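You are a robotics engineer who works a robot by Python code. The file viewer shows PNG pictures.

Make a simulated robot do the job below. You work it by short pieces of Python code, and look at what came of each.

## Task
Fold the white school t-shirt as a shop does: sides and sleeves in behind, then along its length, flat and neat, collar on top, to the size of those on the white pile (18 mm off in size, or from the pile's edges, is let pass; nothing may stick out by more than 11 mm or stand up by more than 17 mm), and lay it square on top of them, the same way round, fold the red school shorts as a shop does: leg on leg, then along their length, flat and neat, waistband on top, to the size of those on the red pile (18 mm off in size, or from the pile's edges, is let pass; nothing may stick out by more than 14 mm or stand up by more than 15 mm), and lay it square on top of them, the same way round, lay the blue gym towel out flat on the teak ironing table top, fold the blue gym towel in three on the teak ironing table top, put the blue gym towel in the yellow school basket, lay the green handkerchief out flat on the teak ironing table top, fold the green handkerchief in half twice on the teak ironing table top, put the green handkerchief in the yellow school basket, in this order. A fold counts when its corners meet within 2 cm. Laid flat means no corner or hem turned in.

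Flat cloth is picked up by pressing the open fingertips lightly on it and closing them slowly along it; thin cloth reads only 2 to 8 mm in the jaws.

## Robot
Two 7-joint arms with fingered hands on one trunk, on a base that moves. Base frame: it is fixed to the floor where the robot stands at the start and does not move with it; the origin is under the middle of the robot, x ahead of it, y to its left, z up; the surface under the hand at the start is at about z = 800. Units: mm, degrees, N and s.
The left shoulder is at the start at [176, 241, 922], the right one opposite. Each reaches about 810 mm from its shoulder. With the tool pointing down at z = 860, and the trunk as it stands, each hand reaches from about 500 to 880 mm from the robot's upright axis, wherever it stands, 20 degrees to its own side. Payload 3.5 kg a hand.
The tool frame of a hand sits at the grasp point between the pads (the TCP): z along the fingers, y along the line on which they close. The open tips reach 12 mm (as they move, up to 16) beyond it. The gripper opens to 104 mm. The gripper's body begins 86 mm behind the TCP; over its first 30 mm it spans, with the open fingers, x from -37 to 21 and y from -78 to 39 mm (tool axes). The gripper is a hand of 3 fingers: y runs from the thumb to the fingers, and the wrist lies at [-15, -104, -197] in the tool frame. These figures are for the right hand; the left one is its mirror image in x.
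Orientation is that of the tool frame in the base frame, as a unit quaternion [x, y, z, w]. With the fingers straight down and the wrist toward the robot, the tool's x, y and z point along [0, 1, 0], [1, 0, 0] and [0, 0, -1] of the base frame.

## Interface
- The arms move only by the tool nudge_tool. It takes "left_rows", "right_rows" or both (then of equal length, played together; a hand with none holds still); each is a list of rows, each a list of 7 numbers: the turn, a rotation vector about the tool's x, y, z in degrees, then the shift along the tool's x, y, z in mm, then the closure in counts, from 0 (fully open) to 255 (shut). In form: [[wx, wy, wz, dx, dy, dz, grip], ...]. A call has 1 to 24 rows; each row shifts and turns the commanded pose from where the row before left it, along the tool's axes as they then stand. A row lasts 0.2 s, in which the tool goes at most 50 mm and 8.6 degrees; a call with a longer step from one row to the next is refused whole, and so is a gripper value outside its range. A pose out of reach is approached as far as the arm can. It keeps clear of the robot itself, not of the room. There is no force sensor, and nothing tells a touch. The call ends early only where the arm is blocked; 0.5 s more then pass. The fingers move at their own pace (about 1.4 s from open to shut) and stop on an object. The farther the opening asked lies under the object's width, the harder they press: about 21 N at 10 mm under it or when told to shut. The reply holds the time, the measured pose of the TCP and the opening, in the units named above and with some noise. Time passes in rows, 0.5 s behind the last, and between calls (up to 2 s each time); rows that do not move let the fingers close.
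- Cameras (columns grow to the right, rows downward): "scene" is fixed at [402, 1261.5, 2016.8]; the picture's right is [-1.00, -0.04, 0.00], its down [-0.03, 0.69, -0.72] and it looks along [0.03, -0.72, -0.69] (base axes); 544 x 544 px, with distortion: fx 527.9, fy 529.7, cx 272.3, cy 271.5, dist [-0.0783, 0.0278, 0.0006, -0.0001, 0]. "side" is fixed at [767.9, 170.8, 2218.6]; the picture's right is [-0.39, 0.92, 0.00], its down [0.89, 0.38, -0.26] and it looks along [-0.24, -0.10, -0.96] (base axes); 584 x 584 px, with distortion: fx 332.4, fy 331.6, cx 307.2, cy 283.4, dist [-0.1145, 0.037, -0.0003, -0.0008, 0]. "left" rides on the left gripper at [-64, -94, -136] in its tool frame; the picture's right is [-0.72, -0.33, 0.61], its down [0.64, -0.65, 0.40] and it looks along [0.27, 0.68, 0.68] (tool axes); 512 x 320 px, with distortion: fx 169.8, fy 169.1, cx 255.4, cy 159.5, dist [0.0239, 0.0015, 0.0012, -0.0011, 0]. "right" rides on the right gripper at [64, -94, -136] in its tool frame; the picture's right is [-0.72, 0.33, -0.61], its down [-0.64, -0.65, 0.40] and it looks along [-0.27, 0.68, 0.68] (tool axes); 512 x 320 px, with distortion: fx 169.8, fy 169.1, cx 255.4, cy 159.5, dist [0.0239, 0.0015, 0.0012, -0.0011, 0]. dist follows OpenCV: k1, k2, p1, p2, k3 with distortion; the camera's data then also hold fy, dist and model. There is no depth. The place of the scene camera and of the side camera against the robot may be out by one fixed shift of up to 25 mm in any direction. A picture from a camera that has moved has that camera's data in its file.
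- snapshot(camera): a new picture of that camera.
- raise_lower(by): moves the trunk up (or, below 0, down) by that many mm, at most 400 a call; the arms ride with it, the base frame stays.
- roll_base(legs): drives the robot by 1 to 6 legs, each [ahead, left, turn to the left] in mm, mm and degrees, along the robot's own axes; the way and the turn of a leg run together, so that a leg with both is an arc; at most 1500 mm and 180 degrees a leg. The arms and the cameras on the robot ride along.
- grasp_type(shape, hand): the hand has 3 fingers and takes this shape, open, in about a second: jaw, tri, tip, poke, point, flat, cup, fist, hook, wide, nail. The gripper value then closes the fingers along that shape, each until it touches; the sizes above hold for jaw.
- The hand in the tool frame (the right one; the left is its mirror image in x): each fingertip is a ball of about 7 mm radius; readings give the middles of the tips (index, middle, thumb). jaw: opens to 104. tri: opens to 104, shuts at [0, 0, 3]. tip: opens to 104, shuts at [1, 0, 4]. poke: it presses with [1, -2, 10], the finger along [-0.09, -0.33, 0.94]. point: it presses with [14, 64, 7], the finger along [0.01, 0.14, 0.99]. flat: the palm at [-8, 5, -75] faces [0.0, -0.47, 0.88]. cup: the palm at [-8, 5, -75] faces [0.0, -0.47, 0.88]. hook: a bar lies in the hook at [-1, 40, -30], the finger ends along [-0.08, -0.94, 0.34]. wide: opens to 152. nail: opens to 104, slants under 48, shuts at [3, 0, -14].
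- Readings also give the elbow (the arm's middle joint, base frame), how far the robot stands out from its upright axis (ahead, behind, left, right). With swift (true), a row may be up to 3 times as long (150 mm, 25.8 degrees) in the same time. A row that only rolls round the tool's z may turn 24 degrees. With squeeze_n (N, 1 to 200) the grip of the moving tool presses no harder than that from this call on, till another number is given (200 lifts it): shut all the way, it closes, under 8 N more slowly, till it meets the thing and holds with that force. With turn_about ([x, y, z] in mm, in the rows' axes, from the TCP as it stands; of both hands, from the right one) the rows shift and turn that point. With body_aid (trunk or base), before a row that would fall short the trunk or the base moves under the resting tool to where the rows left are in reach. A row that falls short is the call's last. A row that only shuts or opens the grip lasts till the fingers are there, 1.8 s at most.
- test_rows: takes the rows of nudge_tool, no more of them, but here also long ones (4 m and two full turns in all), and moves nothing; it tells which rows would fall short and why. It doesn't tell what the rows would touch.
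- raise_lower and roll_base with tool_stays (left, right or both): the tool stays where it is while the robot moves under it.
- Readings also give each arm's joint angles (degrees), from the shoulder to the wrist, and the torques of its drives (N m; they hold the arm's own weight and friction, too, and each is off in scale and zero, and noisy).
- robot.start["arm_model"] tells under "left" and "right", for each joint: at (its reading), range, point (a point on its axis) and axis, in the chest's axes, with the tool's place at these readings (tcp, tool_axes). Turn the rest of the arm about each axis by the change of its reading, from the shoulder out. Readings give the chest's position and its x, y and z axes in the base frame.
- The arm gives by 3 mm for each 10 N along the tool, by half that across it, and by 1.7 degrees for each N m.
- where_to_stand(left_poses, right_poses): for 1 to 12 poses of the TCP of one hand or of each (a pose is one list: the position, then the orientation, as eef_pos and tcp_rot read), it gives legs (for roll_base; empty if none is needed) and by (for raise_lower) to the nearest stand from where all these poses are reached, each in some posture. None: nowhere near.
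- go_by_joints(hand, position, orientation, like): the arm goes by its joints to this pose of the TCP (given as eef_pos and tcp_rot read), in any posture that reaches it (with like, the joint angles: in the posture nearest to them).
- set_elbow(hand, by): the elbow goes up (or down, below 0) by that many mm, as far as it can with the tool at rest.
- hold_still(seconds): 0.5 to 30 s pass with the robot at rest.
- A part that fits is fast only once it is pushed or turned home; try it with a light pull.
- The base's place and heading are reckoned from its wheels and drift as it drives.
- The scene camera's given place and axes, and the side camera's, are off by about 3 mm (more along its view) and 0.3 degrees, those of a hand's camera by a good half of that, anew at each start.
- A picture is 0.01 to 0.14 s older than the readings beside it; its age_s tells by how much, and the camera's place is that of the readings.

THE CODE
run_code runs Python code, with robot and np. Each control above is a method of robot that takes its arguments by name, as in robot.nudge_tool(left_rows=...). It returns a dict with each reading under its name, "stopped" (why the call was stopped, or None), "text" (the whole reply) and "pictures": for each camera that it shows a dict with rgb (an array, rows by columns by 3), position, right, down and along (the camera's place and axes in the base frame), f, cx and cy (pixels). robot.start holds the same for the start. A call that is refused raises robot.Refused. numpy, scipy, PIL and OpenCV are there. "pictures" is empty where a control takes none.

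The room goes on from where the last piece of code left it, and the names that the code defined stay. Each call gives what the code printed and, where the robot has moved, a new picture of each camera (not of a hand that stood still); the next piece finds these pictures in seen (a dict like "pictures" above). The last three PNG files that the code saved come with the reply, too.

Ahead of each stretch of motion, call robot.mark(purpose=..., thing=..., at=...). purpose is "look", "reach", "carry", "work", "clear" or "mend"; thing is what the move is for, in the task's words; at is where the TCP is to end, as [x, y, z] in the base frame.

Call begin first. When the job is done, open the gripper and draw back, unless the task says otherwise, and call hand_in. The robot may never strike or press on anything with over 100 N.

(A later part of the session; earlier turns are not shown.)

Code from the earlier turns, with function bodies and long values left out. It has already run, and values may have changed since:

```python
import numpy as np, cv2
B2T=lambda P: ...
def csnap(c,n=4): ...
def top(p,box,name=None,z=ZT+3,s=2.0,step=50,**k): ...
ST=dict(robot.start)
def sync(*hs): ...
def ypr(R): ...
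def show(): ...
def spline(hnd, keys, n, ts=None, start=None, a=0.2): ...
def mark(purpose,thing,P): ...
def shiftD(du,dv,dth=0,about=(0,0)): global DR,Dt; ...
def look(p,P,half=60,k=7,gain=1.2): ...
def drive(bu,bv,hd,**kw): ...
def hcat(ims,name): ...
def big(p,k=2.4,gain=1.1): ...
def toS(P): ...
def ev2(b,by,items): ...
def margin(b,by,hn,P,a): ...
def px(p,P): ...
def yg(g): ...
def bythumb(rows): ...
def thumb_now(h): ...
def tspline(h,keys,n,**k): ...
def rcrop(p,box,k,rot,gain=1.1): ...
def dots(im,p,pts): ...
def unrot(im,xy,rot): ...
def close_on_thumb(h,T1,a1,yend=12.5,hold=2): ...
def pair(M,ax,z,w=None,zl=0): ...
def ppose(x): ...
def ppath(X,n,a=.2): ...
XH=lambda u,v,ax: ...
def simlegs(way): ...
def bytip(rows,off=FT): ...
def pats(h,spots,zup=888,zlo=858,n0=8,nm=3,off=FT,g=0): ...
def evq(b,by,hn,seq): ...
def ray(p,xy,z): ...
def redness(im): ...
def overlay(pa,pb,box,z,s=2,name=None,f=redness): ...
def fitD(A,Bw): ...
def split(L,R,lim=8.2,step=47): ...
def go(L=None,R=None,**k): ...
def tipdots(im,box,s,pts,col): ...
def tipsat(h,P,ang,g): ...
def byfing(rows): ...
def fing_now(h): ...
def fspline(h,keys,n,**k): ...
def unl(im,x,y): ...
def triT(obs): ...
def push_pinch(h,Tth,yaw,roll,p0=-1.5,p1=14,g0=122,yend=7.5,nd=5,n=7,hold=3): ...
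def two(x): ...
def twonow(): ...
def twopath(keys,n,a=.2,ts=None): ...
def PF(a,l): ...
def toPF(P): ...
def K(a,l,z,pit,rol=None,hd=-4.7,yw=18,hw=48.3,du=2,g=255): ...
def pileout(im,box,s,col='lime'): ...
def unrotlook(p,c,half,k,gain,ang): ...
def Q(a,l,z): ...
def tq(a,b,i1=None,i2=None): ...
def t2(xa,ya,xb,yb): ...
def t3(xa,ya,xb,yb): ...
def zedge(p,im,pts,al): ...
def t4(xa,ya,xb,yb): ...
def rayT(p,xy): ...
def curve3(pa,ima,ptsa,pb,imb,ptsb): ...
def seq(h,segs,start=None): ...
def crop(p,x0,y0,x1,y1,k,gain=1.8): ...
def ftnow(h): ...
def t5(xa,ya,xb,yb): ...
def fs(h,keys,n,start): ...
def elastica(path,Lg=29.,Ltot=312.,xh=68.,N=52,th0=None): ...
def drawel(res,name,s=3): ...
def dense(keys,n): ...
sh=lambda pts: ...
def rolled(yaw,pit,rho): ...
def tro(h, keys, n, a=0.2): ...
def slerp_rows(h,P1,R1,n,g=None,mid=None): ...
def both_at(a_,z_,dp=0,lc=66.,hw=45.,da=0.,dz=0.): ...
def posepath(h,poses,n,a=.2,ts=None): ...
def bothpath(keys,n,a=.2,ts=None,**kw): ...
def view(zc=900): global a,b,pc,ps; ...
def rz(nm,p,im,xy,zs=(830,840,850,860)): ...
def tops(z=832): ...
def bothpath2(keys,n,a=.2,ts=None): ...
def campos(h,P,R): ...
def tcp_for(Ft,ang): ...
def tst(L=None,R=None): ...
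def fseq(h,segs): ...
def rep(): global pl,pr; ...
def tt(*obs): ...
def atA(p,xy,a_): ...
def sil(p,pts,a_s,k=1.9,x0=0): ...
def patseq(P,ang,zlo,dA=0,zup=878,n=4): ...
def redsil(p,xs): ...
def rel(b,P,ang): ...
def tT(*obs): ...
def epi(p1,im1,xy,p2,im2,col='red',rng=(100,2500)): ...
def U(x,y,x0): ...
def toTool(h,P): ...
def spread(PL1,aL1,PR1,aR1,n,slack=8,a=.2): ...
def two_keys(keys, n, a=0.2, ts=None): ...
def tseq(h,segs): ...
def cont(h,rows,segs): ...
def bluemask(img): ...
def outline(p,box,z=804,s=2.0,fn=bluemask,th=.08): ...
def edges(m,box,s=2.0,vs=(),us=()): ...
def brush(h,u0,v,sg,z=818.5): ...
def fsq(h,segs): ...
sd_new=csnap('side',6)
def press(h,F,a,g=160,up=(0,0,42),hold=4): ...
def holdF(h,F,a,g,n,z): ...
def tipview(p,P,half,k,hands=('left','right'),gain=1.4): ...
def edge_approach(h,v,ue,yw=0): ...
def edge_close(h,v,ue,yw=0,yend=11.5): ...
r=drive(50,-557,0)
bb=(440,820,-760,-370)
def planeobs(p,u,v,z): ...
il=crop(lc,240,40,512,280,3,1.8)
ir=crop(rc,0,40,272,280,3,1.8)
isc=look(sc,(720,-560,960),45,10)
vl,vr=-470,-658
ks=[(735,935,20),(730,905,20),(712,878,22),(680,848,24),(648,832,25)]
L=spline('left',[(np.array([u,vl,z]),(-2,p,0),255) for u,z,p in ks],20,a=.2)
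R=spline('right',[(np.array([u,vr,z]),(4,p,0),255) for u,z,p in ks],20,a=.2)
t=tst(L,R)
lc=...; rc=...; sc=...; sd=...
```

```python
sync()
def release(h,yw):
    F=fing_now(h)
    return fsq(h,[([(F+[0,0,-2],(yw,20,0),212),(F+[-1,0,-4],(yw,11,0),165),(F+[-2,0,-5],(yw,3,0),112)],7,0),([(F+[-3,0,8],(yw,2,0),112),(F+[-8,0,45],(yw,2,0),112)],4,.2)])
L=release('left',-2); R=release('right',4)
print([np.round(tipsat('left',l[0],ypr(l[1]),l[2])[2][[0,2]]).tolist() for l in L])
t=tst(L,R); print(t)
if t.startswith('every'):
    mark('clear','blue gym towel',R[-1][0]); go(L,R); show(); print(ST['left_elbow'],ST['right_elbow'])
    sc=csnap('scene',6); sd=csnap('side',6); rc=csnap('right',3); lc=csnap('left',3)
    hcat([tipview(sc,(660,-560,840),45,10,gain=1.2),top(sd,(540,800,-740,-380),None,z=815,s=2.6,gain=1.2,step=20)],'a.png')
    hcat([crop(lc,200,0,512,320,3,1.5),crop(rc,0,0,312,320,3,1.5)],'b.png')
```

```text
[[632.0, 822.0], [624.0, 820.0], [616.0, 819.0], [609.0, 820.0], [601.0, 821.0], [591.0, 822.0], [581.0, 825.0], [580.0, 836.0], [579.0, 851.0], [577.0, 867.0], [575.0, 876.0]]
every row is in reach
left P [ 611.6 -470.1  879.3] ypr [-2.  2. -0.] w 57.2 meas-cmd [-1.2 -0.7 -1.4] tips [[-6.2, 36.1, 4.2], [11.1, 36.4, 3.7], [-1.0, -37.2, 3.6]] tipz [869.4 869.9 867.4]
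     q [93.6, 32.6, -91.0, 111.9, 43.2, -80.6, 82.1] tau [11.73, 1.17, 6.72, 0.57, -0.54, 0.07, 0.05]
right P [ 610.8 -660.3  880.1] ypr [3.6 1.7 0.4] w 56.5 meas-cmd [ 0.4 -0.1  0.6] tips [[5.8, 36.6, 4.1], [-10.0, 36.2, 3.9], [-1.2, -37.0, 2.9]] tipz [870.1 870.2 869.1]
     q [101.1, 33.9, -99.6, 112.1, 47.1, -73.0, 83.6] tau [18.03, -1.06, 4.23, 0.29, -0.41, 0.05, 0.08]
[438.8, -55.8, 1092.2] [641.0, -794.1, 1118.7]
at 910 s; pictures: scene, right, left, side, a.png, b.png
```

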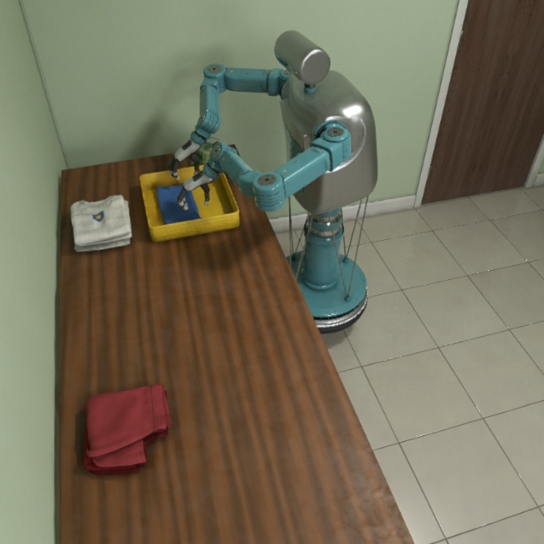

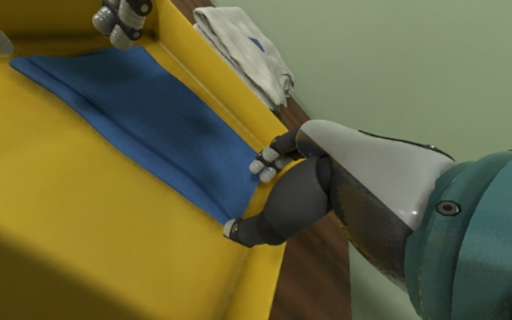

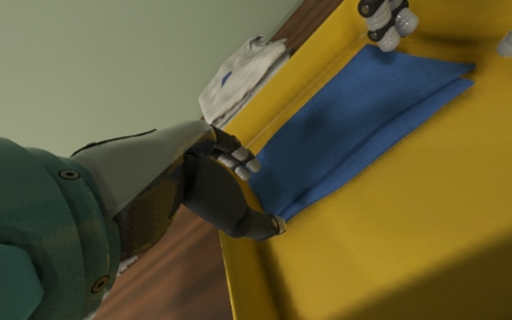

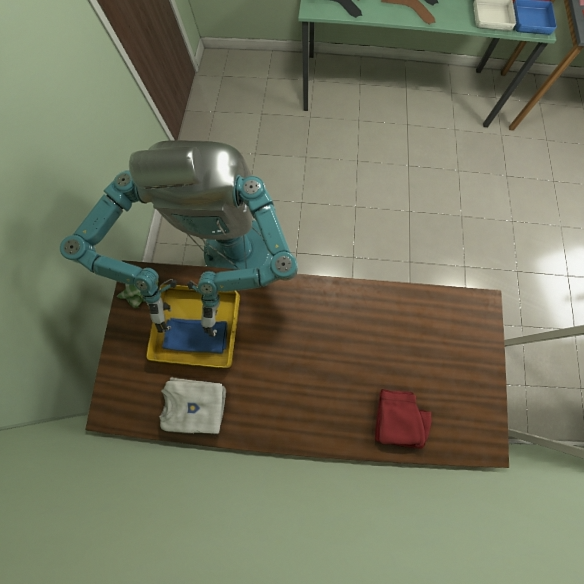

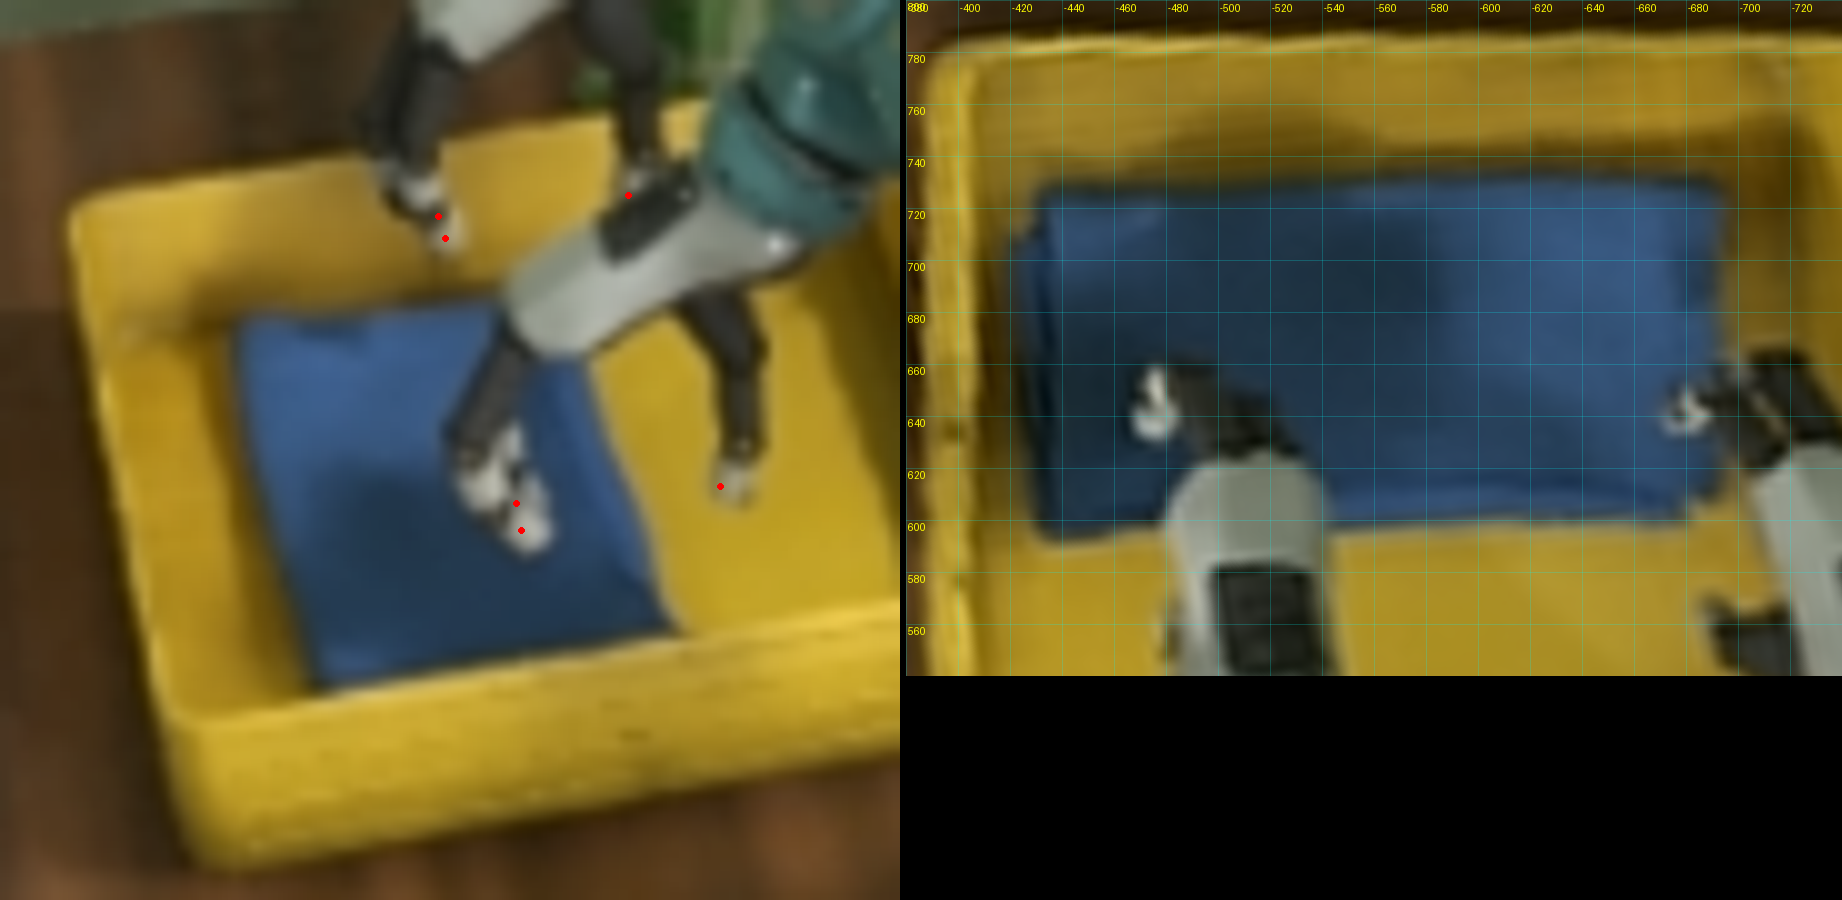

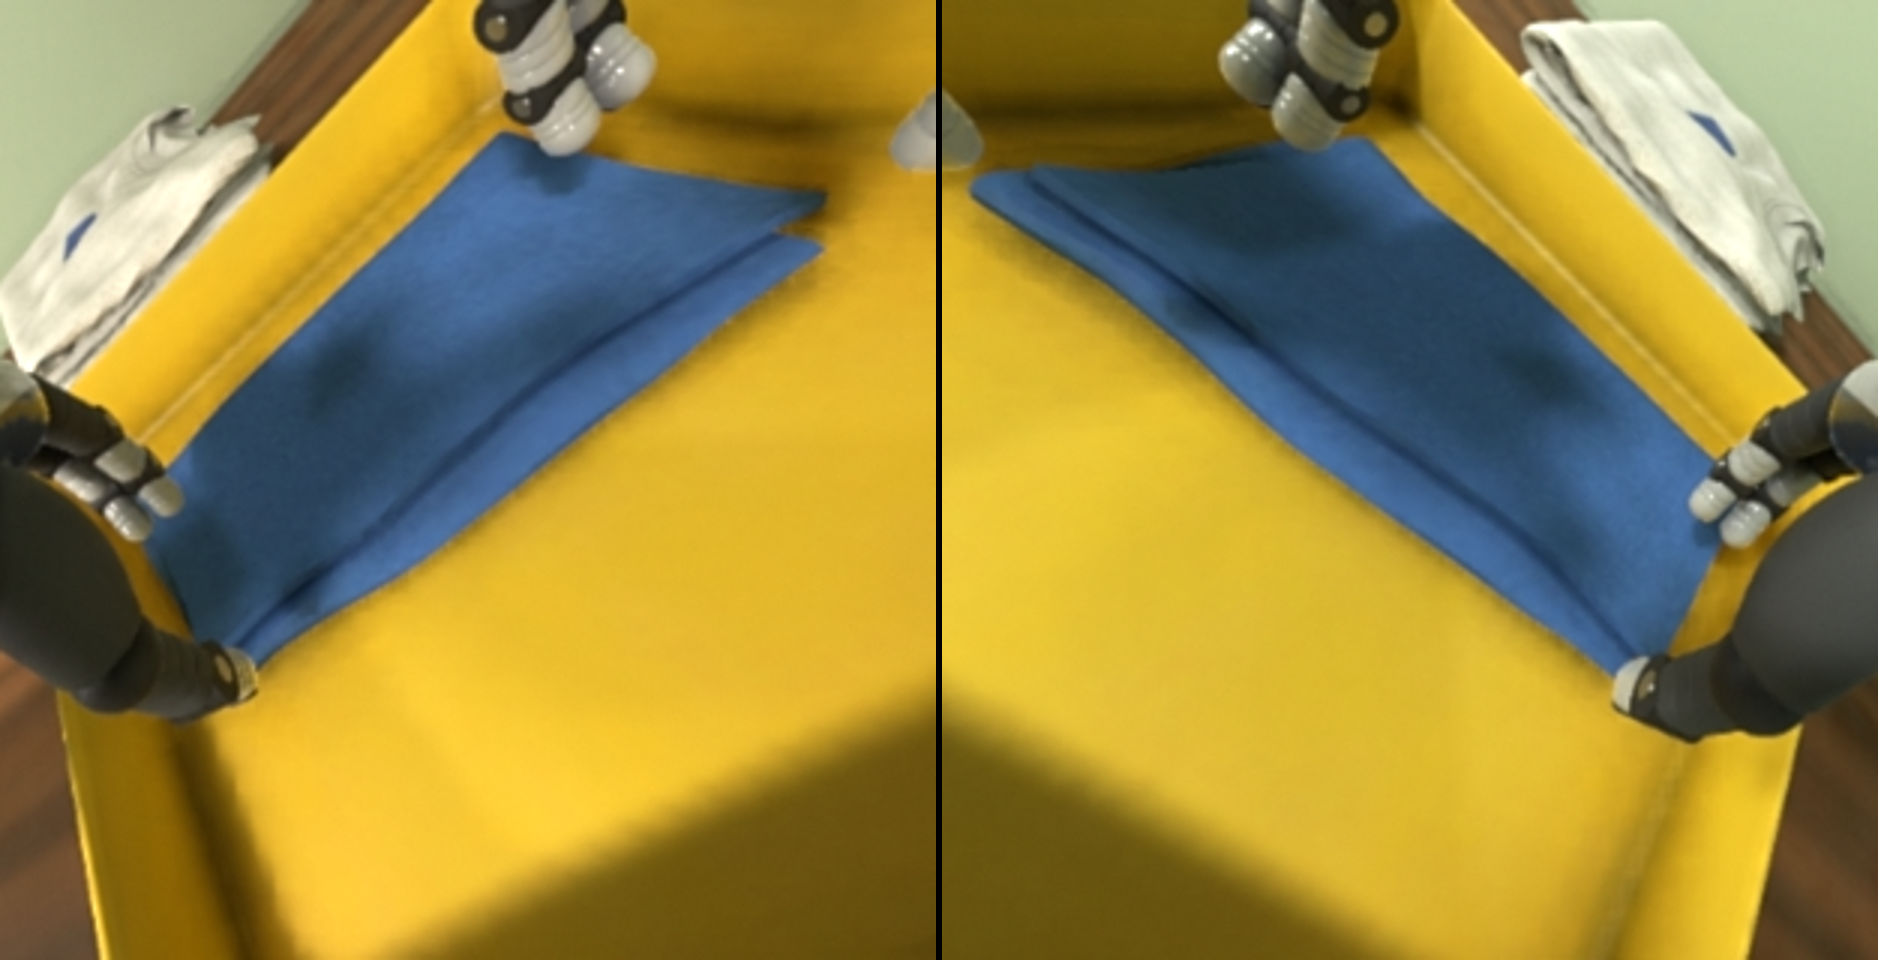

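```python
hcat([look(sd_new,(490,-845,840),32,14,1.3),look(robot.start['pictures']['scene'],(490,-845,840),28,16,1.3)],'a.png')
top(sd_new,(380,600,-990,-720),None,z=825,s=4,gain=1.3,step=20).save('b.png')
```

```text
at 910 s; pictures: a.png, b.png
```

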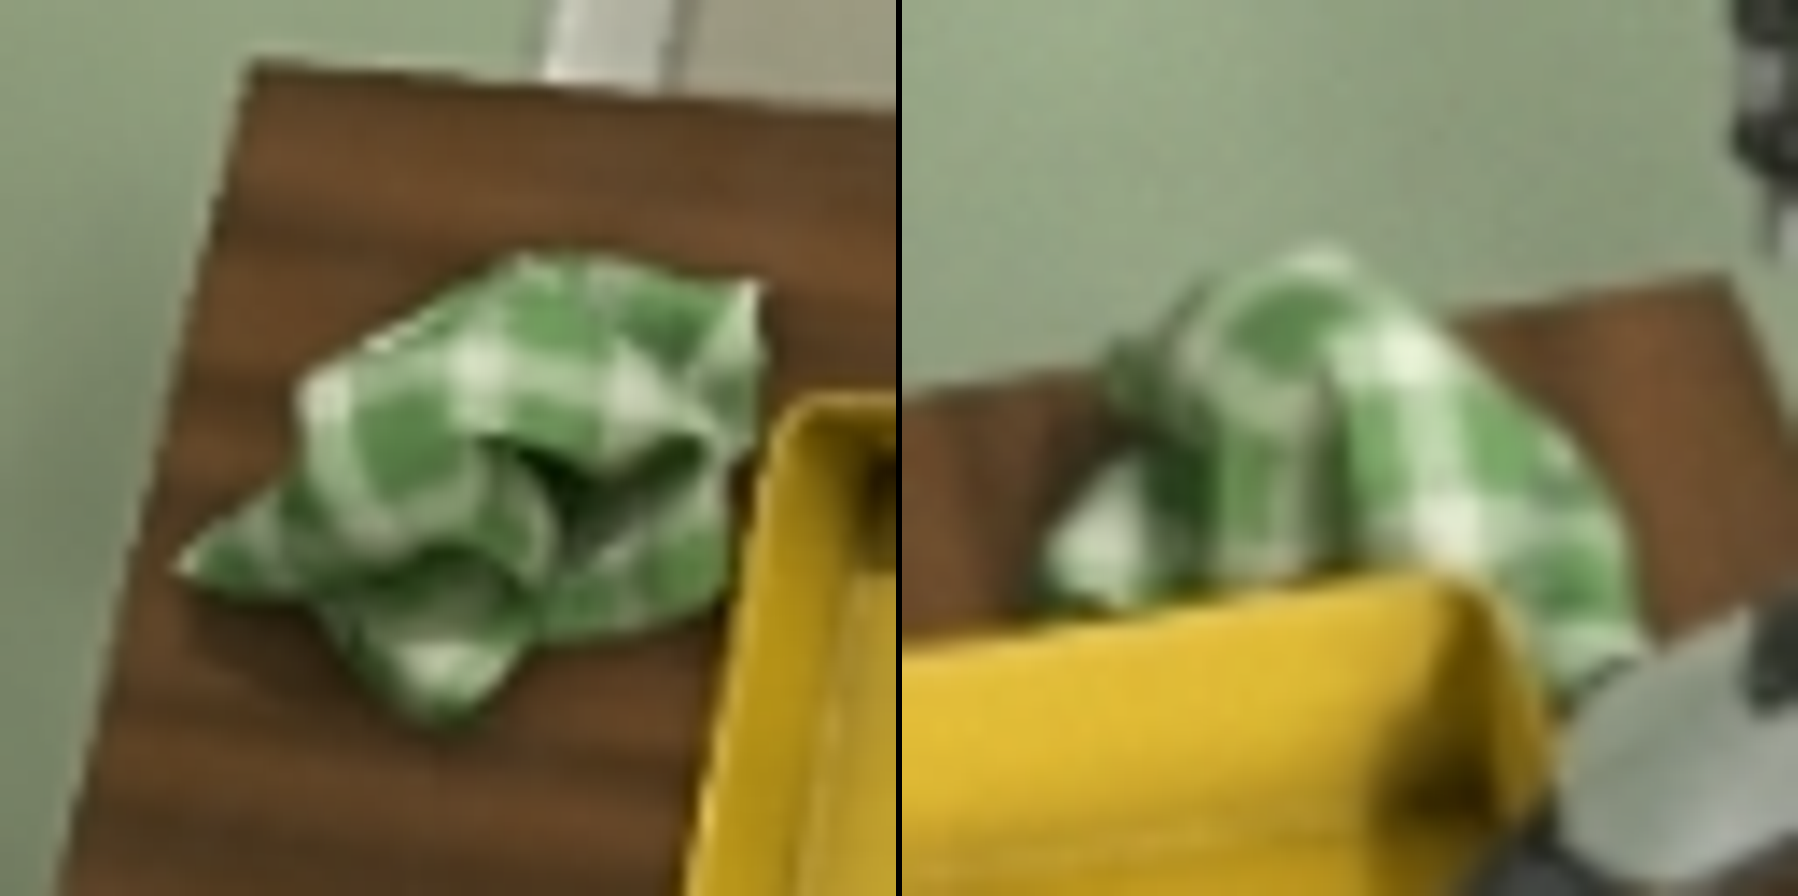

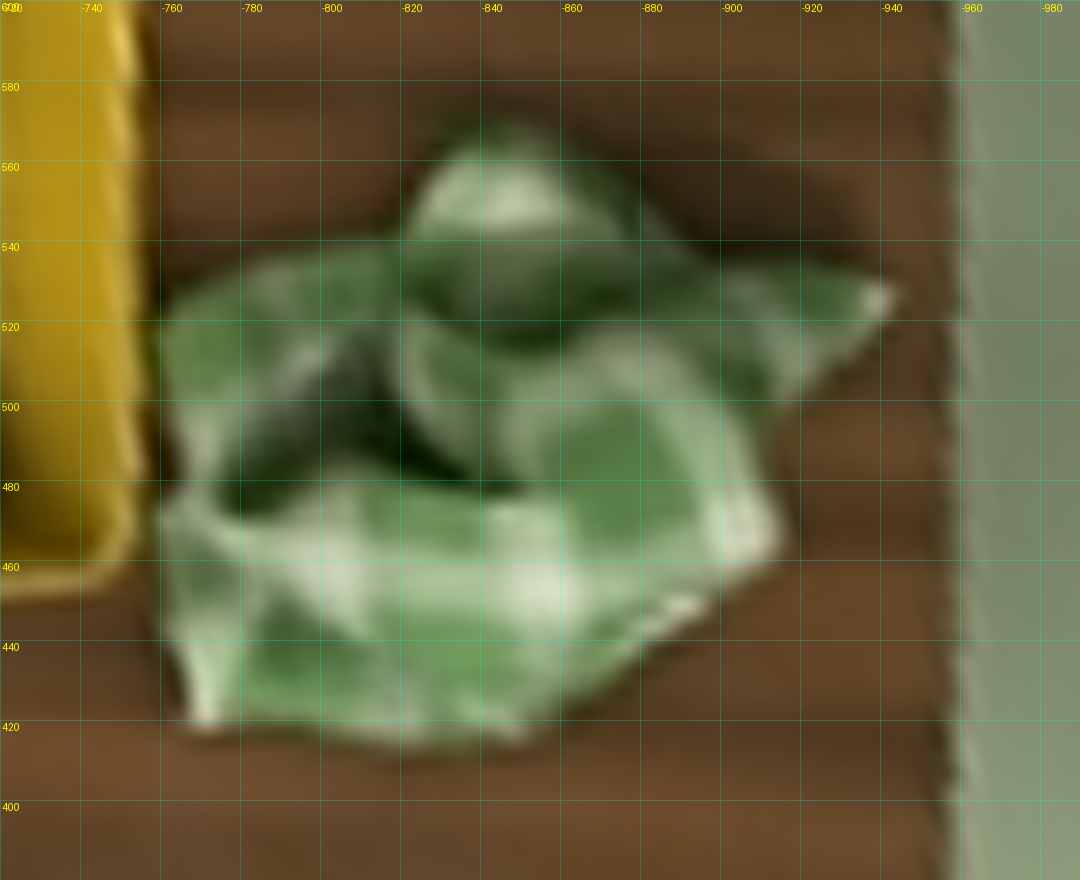

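```python
R=seq('right',[([((605,-680,935),(4,2,0),112),((565,-830,975),(8,2,4),130),((535,-955,955),(10,2,8),150)],14)])
L=seq('left',[([((605,-480,935),(-6,4,0),112),((585,-520,975),(-18,8,-8),150)],14)])
t=tst(L,R); print(t)
if t.startswith('every'):
    mark('reach','green handkerchief',R[-1][0]); go(L,R); show(); print(B2T(np.array(ST['left_elbow'])),B2T(np.array(ST['right_elbow'])))
    sc=csnap('scene',6); sd=csnap('side',6); rc=csnap('right',5); lc=csnap('left',5)
    big(rc,3,1.6).save('a.png'); big(lc,3,1.6).save('b.png')
```

```text
every row is in reach
left P [ 584.  -520.5  974.8] ypr [-17.7   7.8  -7.8] w 42.7 meas-cmd [-1.  -0.5 -0.2] tips [[-5.8, 27.6, 3.9], [11.4, 27.4, 4.0], [0.5, -29.2, 3.5]] tipz [968.5 966.  960.4]
     q [98.9, 35.2, -81.9, 120.0, 51.9, -74.0, 74.0] tau [10.79, 1.18, 6.28, -0.26, -0.67, 0.35, 0.09]
right P [ 534.4 -956.3  954.2] ypr [9.9 1.8 8.3] w 43.0 meas-cmd [-0.6 -1.3 -0.8] tips [[5.5, 28.0, 4.2], [-11.0, 27.9, 3.6], [-0.8, -28.4, 3.0]] tipz [944.7 942.9 943.2]
     q [105.7, 92.0, -90.7, 116.0, 88.7, -53.9, 17.5] tau [8.66, -1.0, 4.34, -0.04, 0.02, 0.66, 0.11]
[ 399.20622419 -176.62208402 1117.8       ] [  105.06312602 -1097.83743767  1126.5       ]
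at 914 s; pictures: scene, right, left, side, a.png, b.png
```

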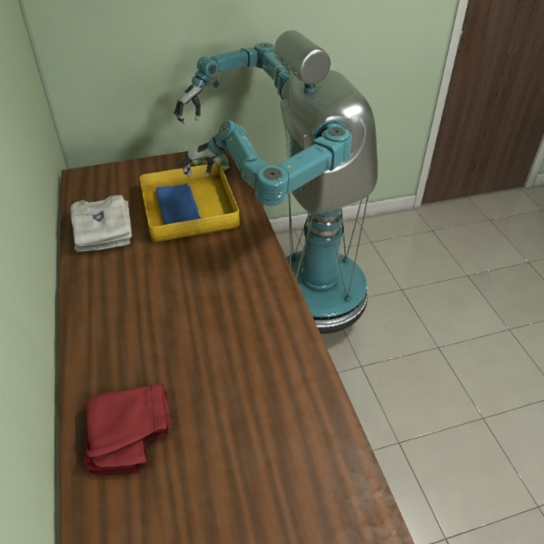

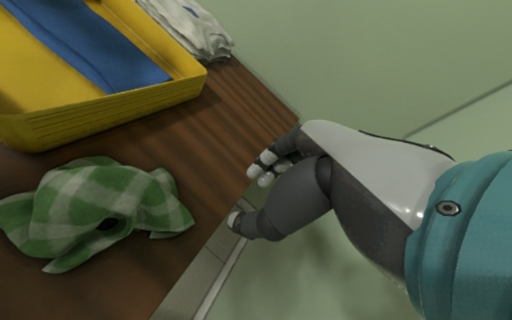

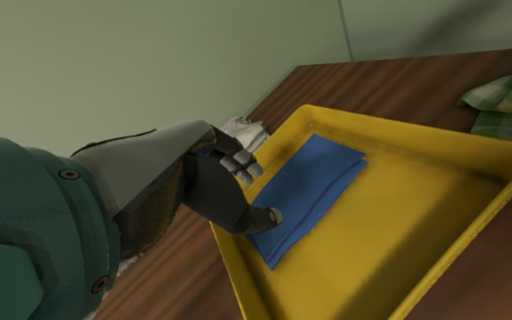

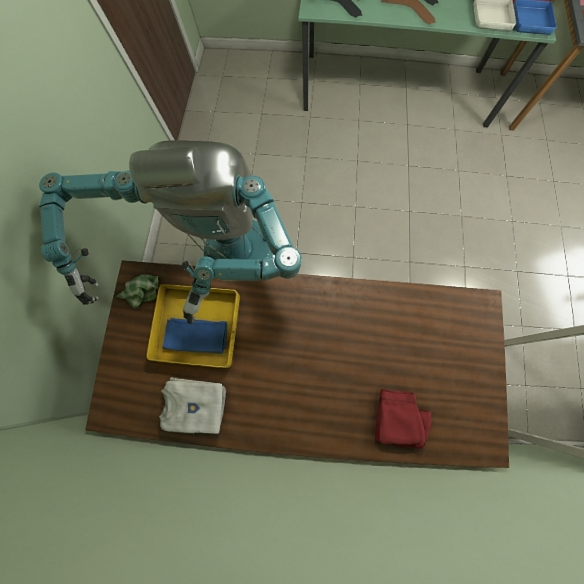

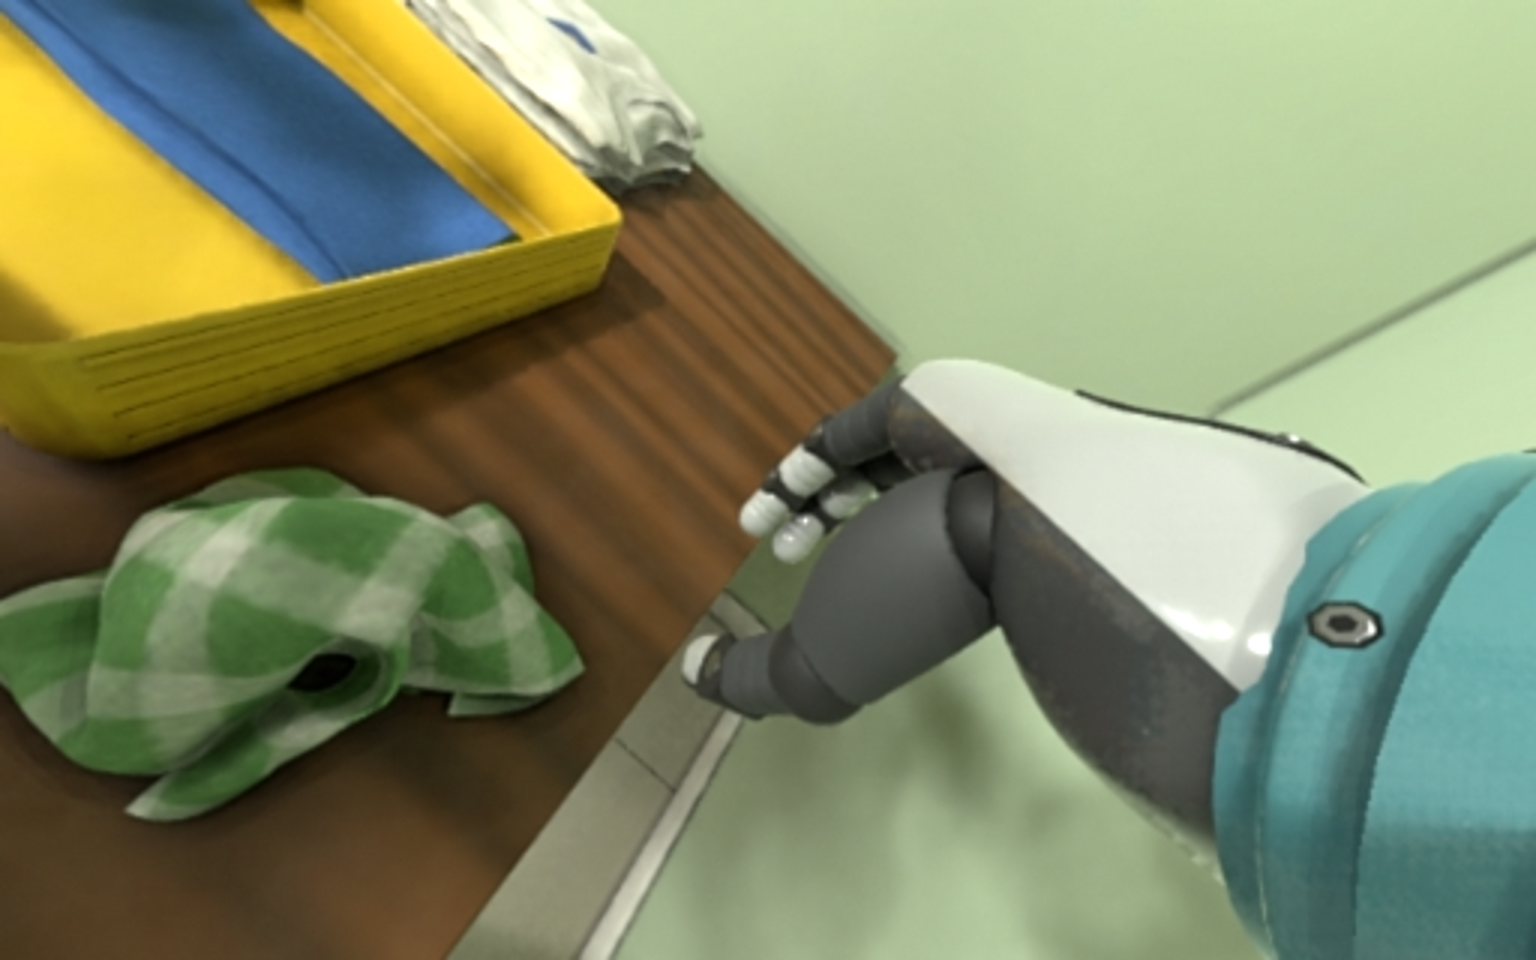

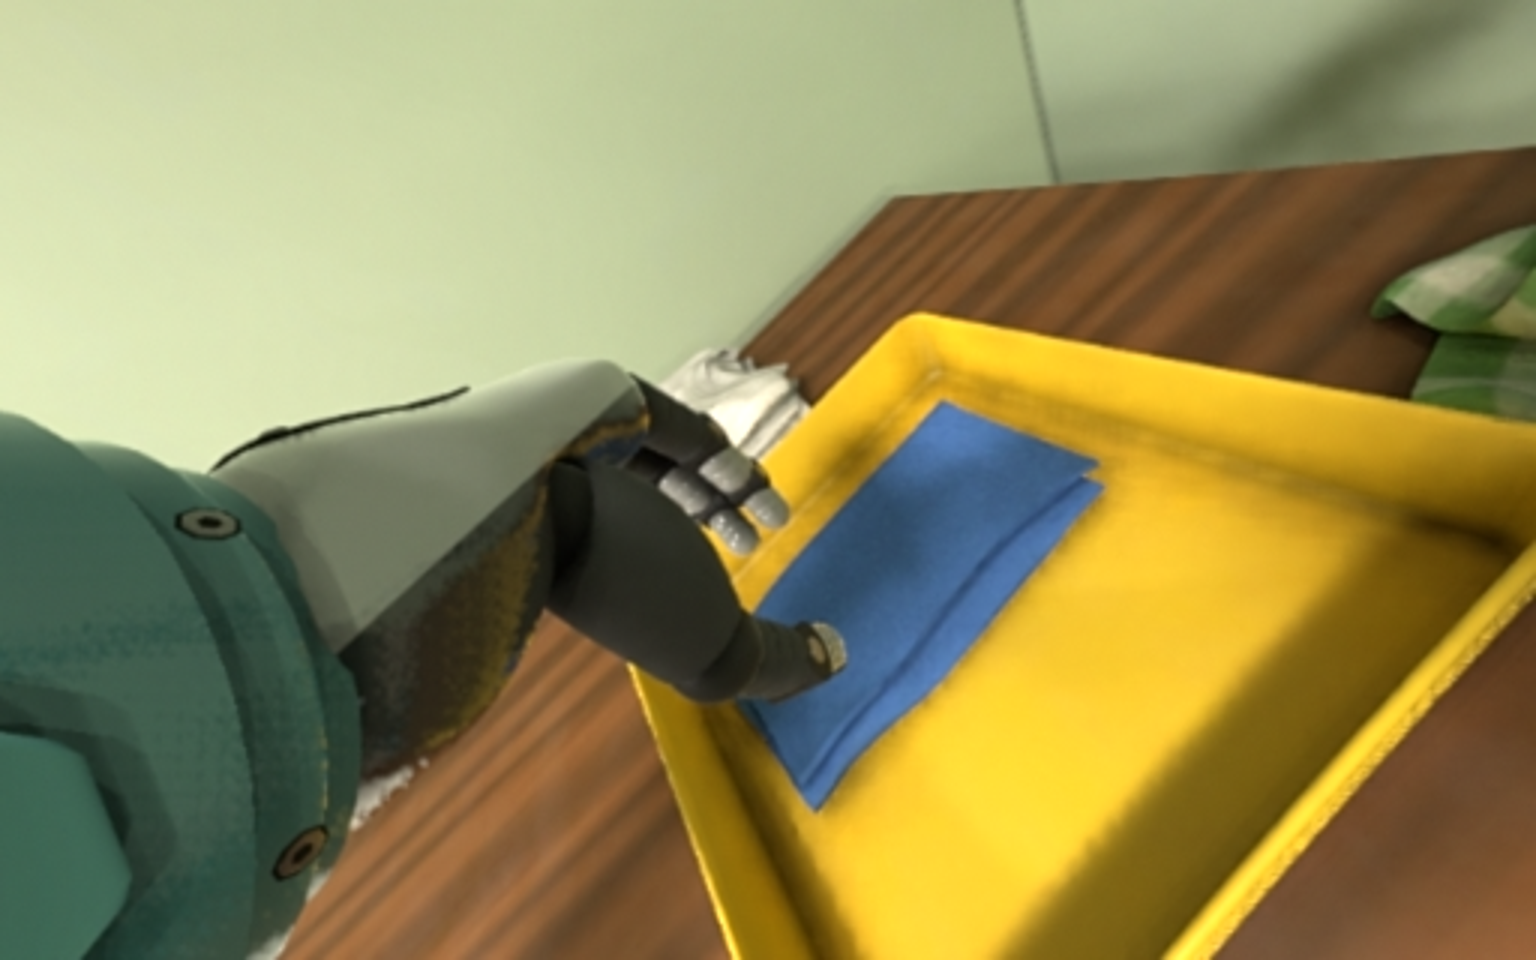

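```python
rc=csnap('right',8); sd=csnap('side',10); sc=csnap('scene',10)
i1=crop(rc,0,140,215,290,8,2.2); i1.save('a.png')
i2=look(sd,(490,-865,840),30,15,1.6); i3=look(sc,(490,-865,840),28,16,1.6)
for xy,col in (((194*8,(223-140)*8),'red'),((150*8,(238-140)*8),'yellow'),((42*8,(270-140)*8),'cyan')):
    epi(rc,i1,xy,sd,i2,col); epi(rc,i1,xy,sc,i3,col)
hcat([i2,i3],'b.png')
```

```text
at 914 s; pictures: a.png, b.png
```

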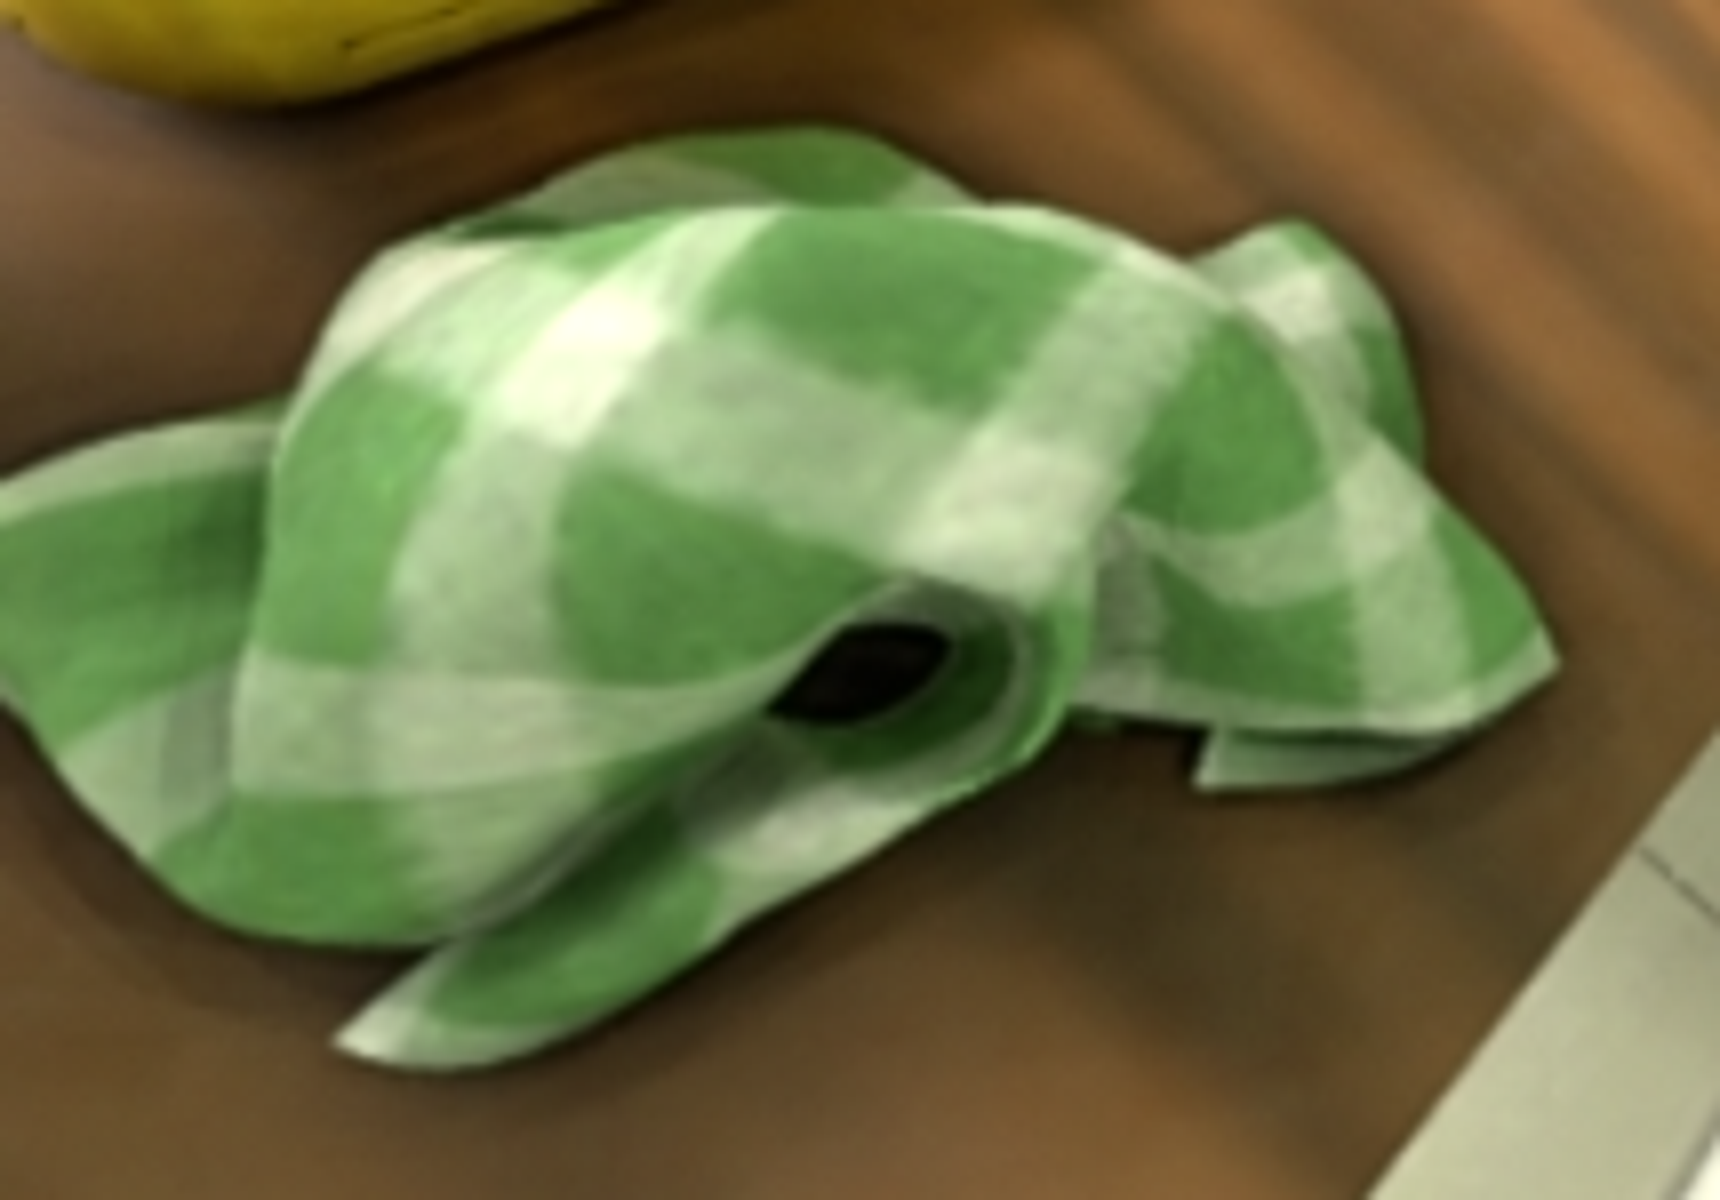

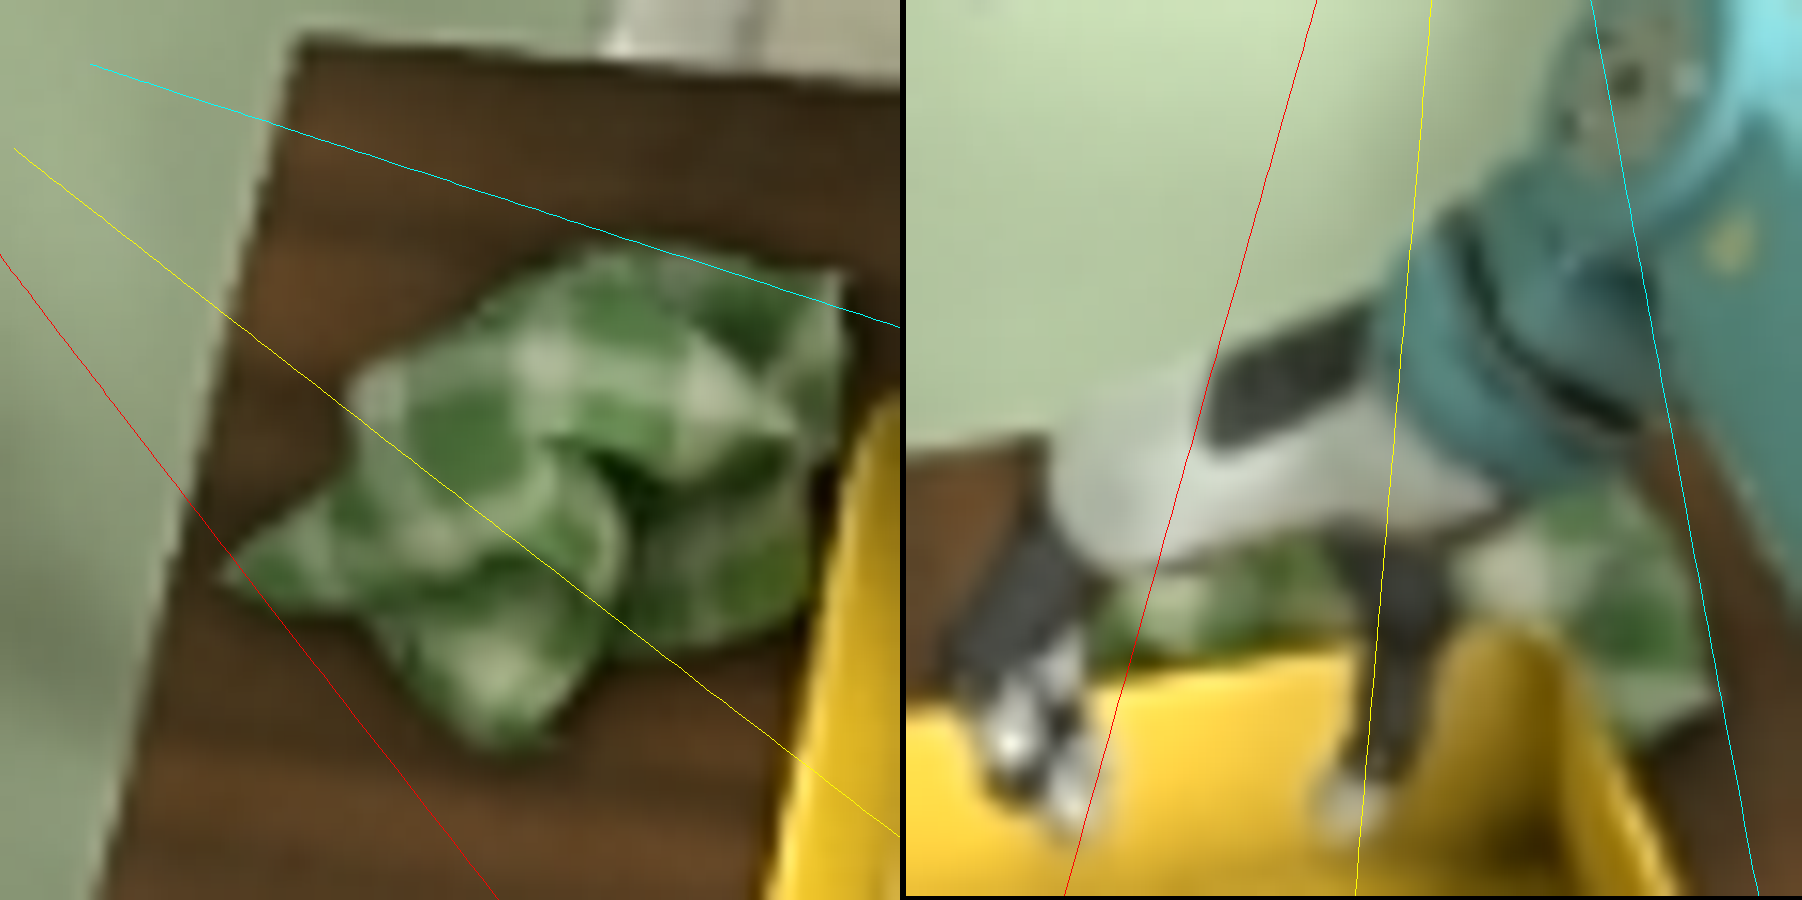

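```python
i2=look(sd_new,(490,-845,840),32,14,1.3)
print('tip',tT((rc,i1,1558,662),(sd_new,i2,178,570)))
print('C1',tT((rc,i1,337,1045),(sd_new,i2,520,262)), tT((rc,i1,337,1045),(sd_new,i2,550,260)))
print('C3',tT((sd_new,i2,762,285),(sc,i3,1708-906,698)))
for nm,xy in(('C1',(337,1045)),('C2',(1197,788)),('hem1',(700,960)),('hem2',(1030,760))):
    o,d=rayT(rc,unl(i1,*xy)); o=np.array(o); d=np.array(d)
    print(nm,[(o+d*(z-o[2])/d[2]).round().tolist() for z in (802,820,840,860)])
i2b=look(sd_new,(470,-865,830),20,22,1.5)
for xy,col in (((337,1045),'cyan'),((700,960),'yellow'),((1030,760),'red'),((900,570),'magenta')):
    epi(rc,i1,xy,sd_new,i2b,col)
hcat([i2b,look(robot.start['pictures']['side'],(470,-875,830),20,22,1.5)],'a.png')
```

```text
tip ([526.2, -939.1, 826.6], [2.7, 2.7])
C1 ([410.7, -856.9, 811.5], [3.6, 3.6]) ([408.0, -853.5, 799.9], [1.8, 1.8])
C3 ([418.7, -772.4, 814.3], [2.4, 2.4])
C1 [[406.0, -854.0, 802.0], [408.0, -858.0, 820.0], [409.0, -863.0, 840.0], [411.0, -868.0, 860.0]]
C2 [[480.0, -906.0, 802.0], [477.0, -907.0, 820.0], [474.0, -909.0, 840.0], [470.0, -910.0, 860.0]]
hem1 [[430.0, -874.0, 802.0], [430.0, -878.0, 820.0], [430.0, -881.0, 840.0], [430.0, -885.0, 860.0]]
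hem2 [[469.0, -883.0, 802.0], [467.0, -886.0, 820.0], [464.0, -889.0, 840.0], [461.0, -892.0, 860.0]]
at 914 s; pictures: a.png
```

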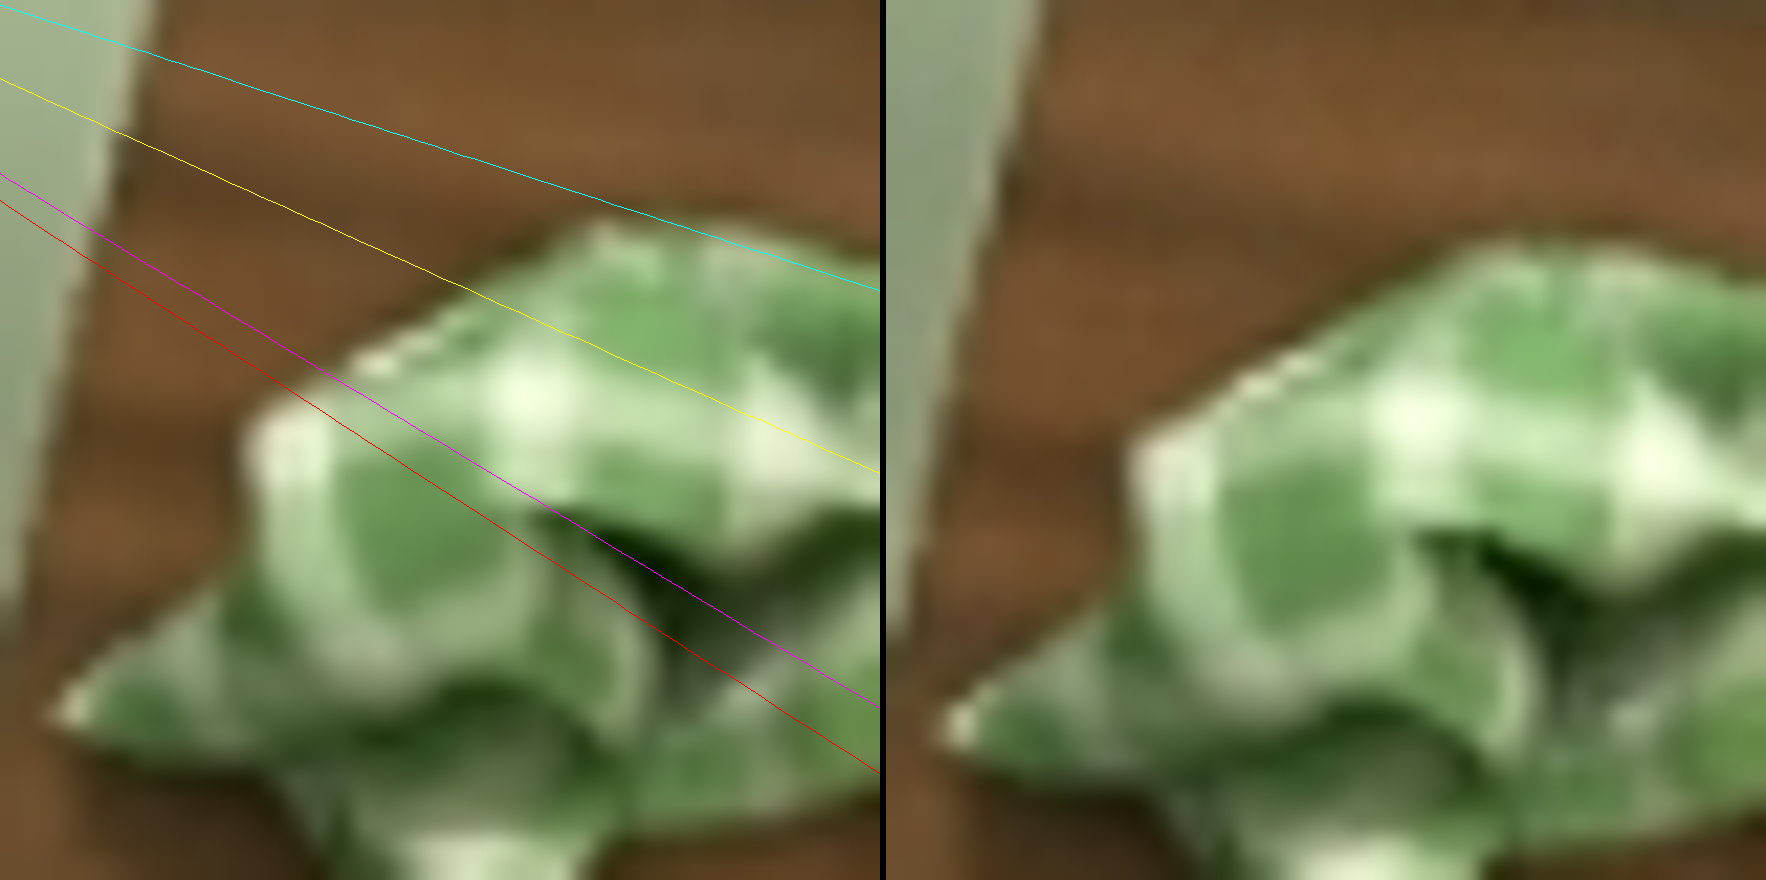

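```python
ev2((-90,-580,0),200,[('left',(428,-785,818),(-55,35,0))])
ev2((-60,-580,0),200,[('left',(428,-785,818),(-55,35,0))])
mark('reach','green handkerchief',(395,-738,870))
r=drive(-85,-578,0); print(r['stopped'])
L=seq('left',[([((405,-660,950),(-42,20,-3),140),((392,-738,872),(-55,32,0),140)],12)])
t=tst(L,None); print(t)
if t.startswith('every'):
    go(L,None); show(); print(B2T(np.array(ST['left_elbow'])),B2T(np.array(ST['right_elbow'])))
    sc=csnap('scene',6); sd=csnap('side',6); rc=csnap('right',5); lc=csnap('left',5)
    crop(rc,0,60,260,260,6,1.8).save('a.png'); crop(lc,200,90,460,290,6,1.8).save('b.png')
    hcat([tipview(sc,(400,-750,850),28,16,('left',)),tipview(sd,(400,-770,850),30,15,('left','right'))],'c.png')
```

```text
(-90, -580, 0) 200  | l e0 q[54, 2, -71, 83, 10, -29, 32]
(-60, -580, 0) 200  | l e0 q[51, 3, -72, 90, 5, -33, 36]
base [ -84.8 -579.2   -0. ] t 915.5
None
every row is in reach
left P [ 391.  -739.   871.9] ypr [-55.   32.    0.2] w 45.7 meas-cmd [-1.  -1.  -0.1] tips [[-6.1, 30.5, 4.2], [10.4, 29.8, 3.6], [0.0, -30.5, 1.8]] tipz [877.5 877.7 847.2]
     q [76.6, 13.8, -91.7, 104.9, 6.7, -40.9, 65.4] tau [10.86, -1.51, 6.66, 1.8, -0.48, 0.44, 0.05]
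right P [ 388.4 -971.7  954.2] ypr [10.4  1.9  8.3] w 43.0 meas-cmd [0.3 1.3 0.5] tips [[5.5, 28.0, 4.2], [-11.0, 27.9, 3.6], [-0.8, -28.4, 3.0]] tipz [944.7 942.9 943.2]
     q [105.6, 91.9, -90.8, 115.9, 88.5, -53.7, 17.6] tau [7.97, -1.33, 4.16, 0.25, -0.05, 0.78, 0.14]
[ 245.98364253 -297.8290577  1000.4       ] [  -38.01134117 -1110.37764654  1128.1       ]
at 919 s; pictures: scene, right, left, side, a.png, b.png, c.png
```

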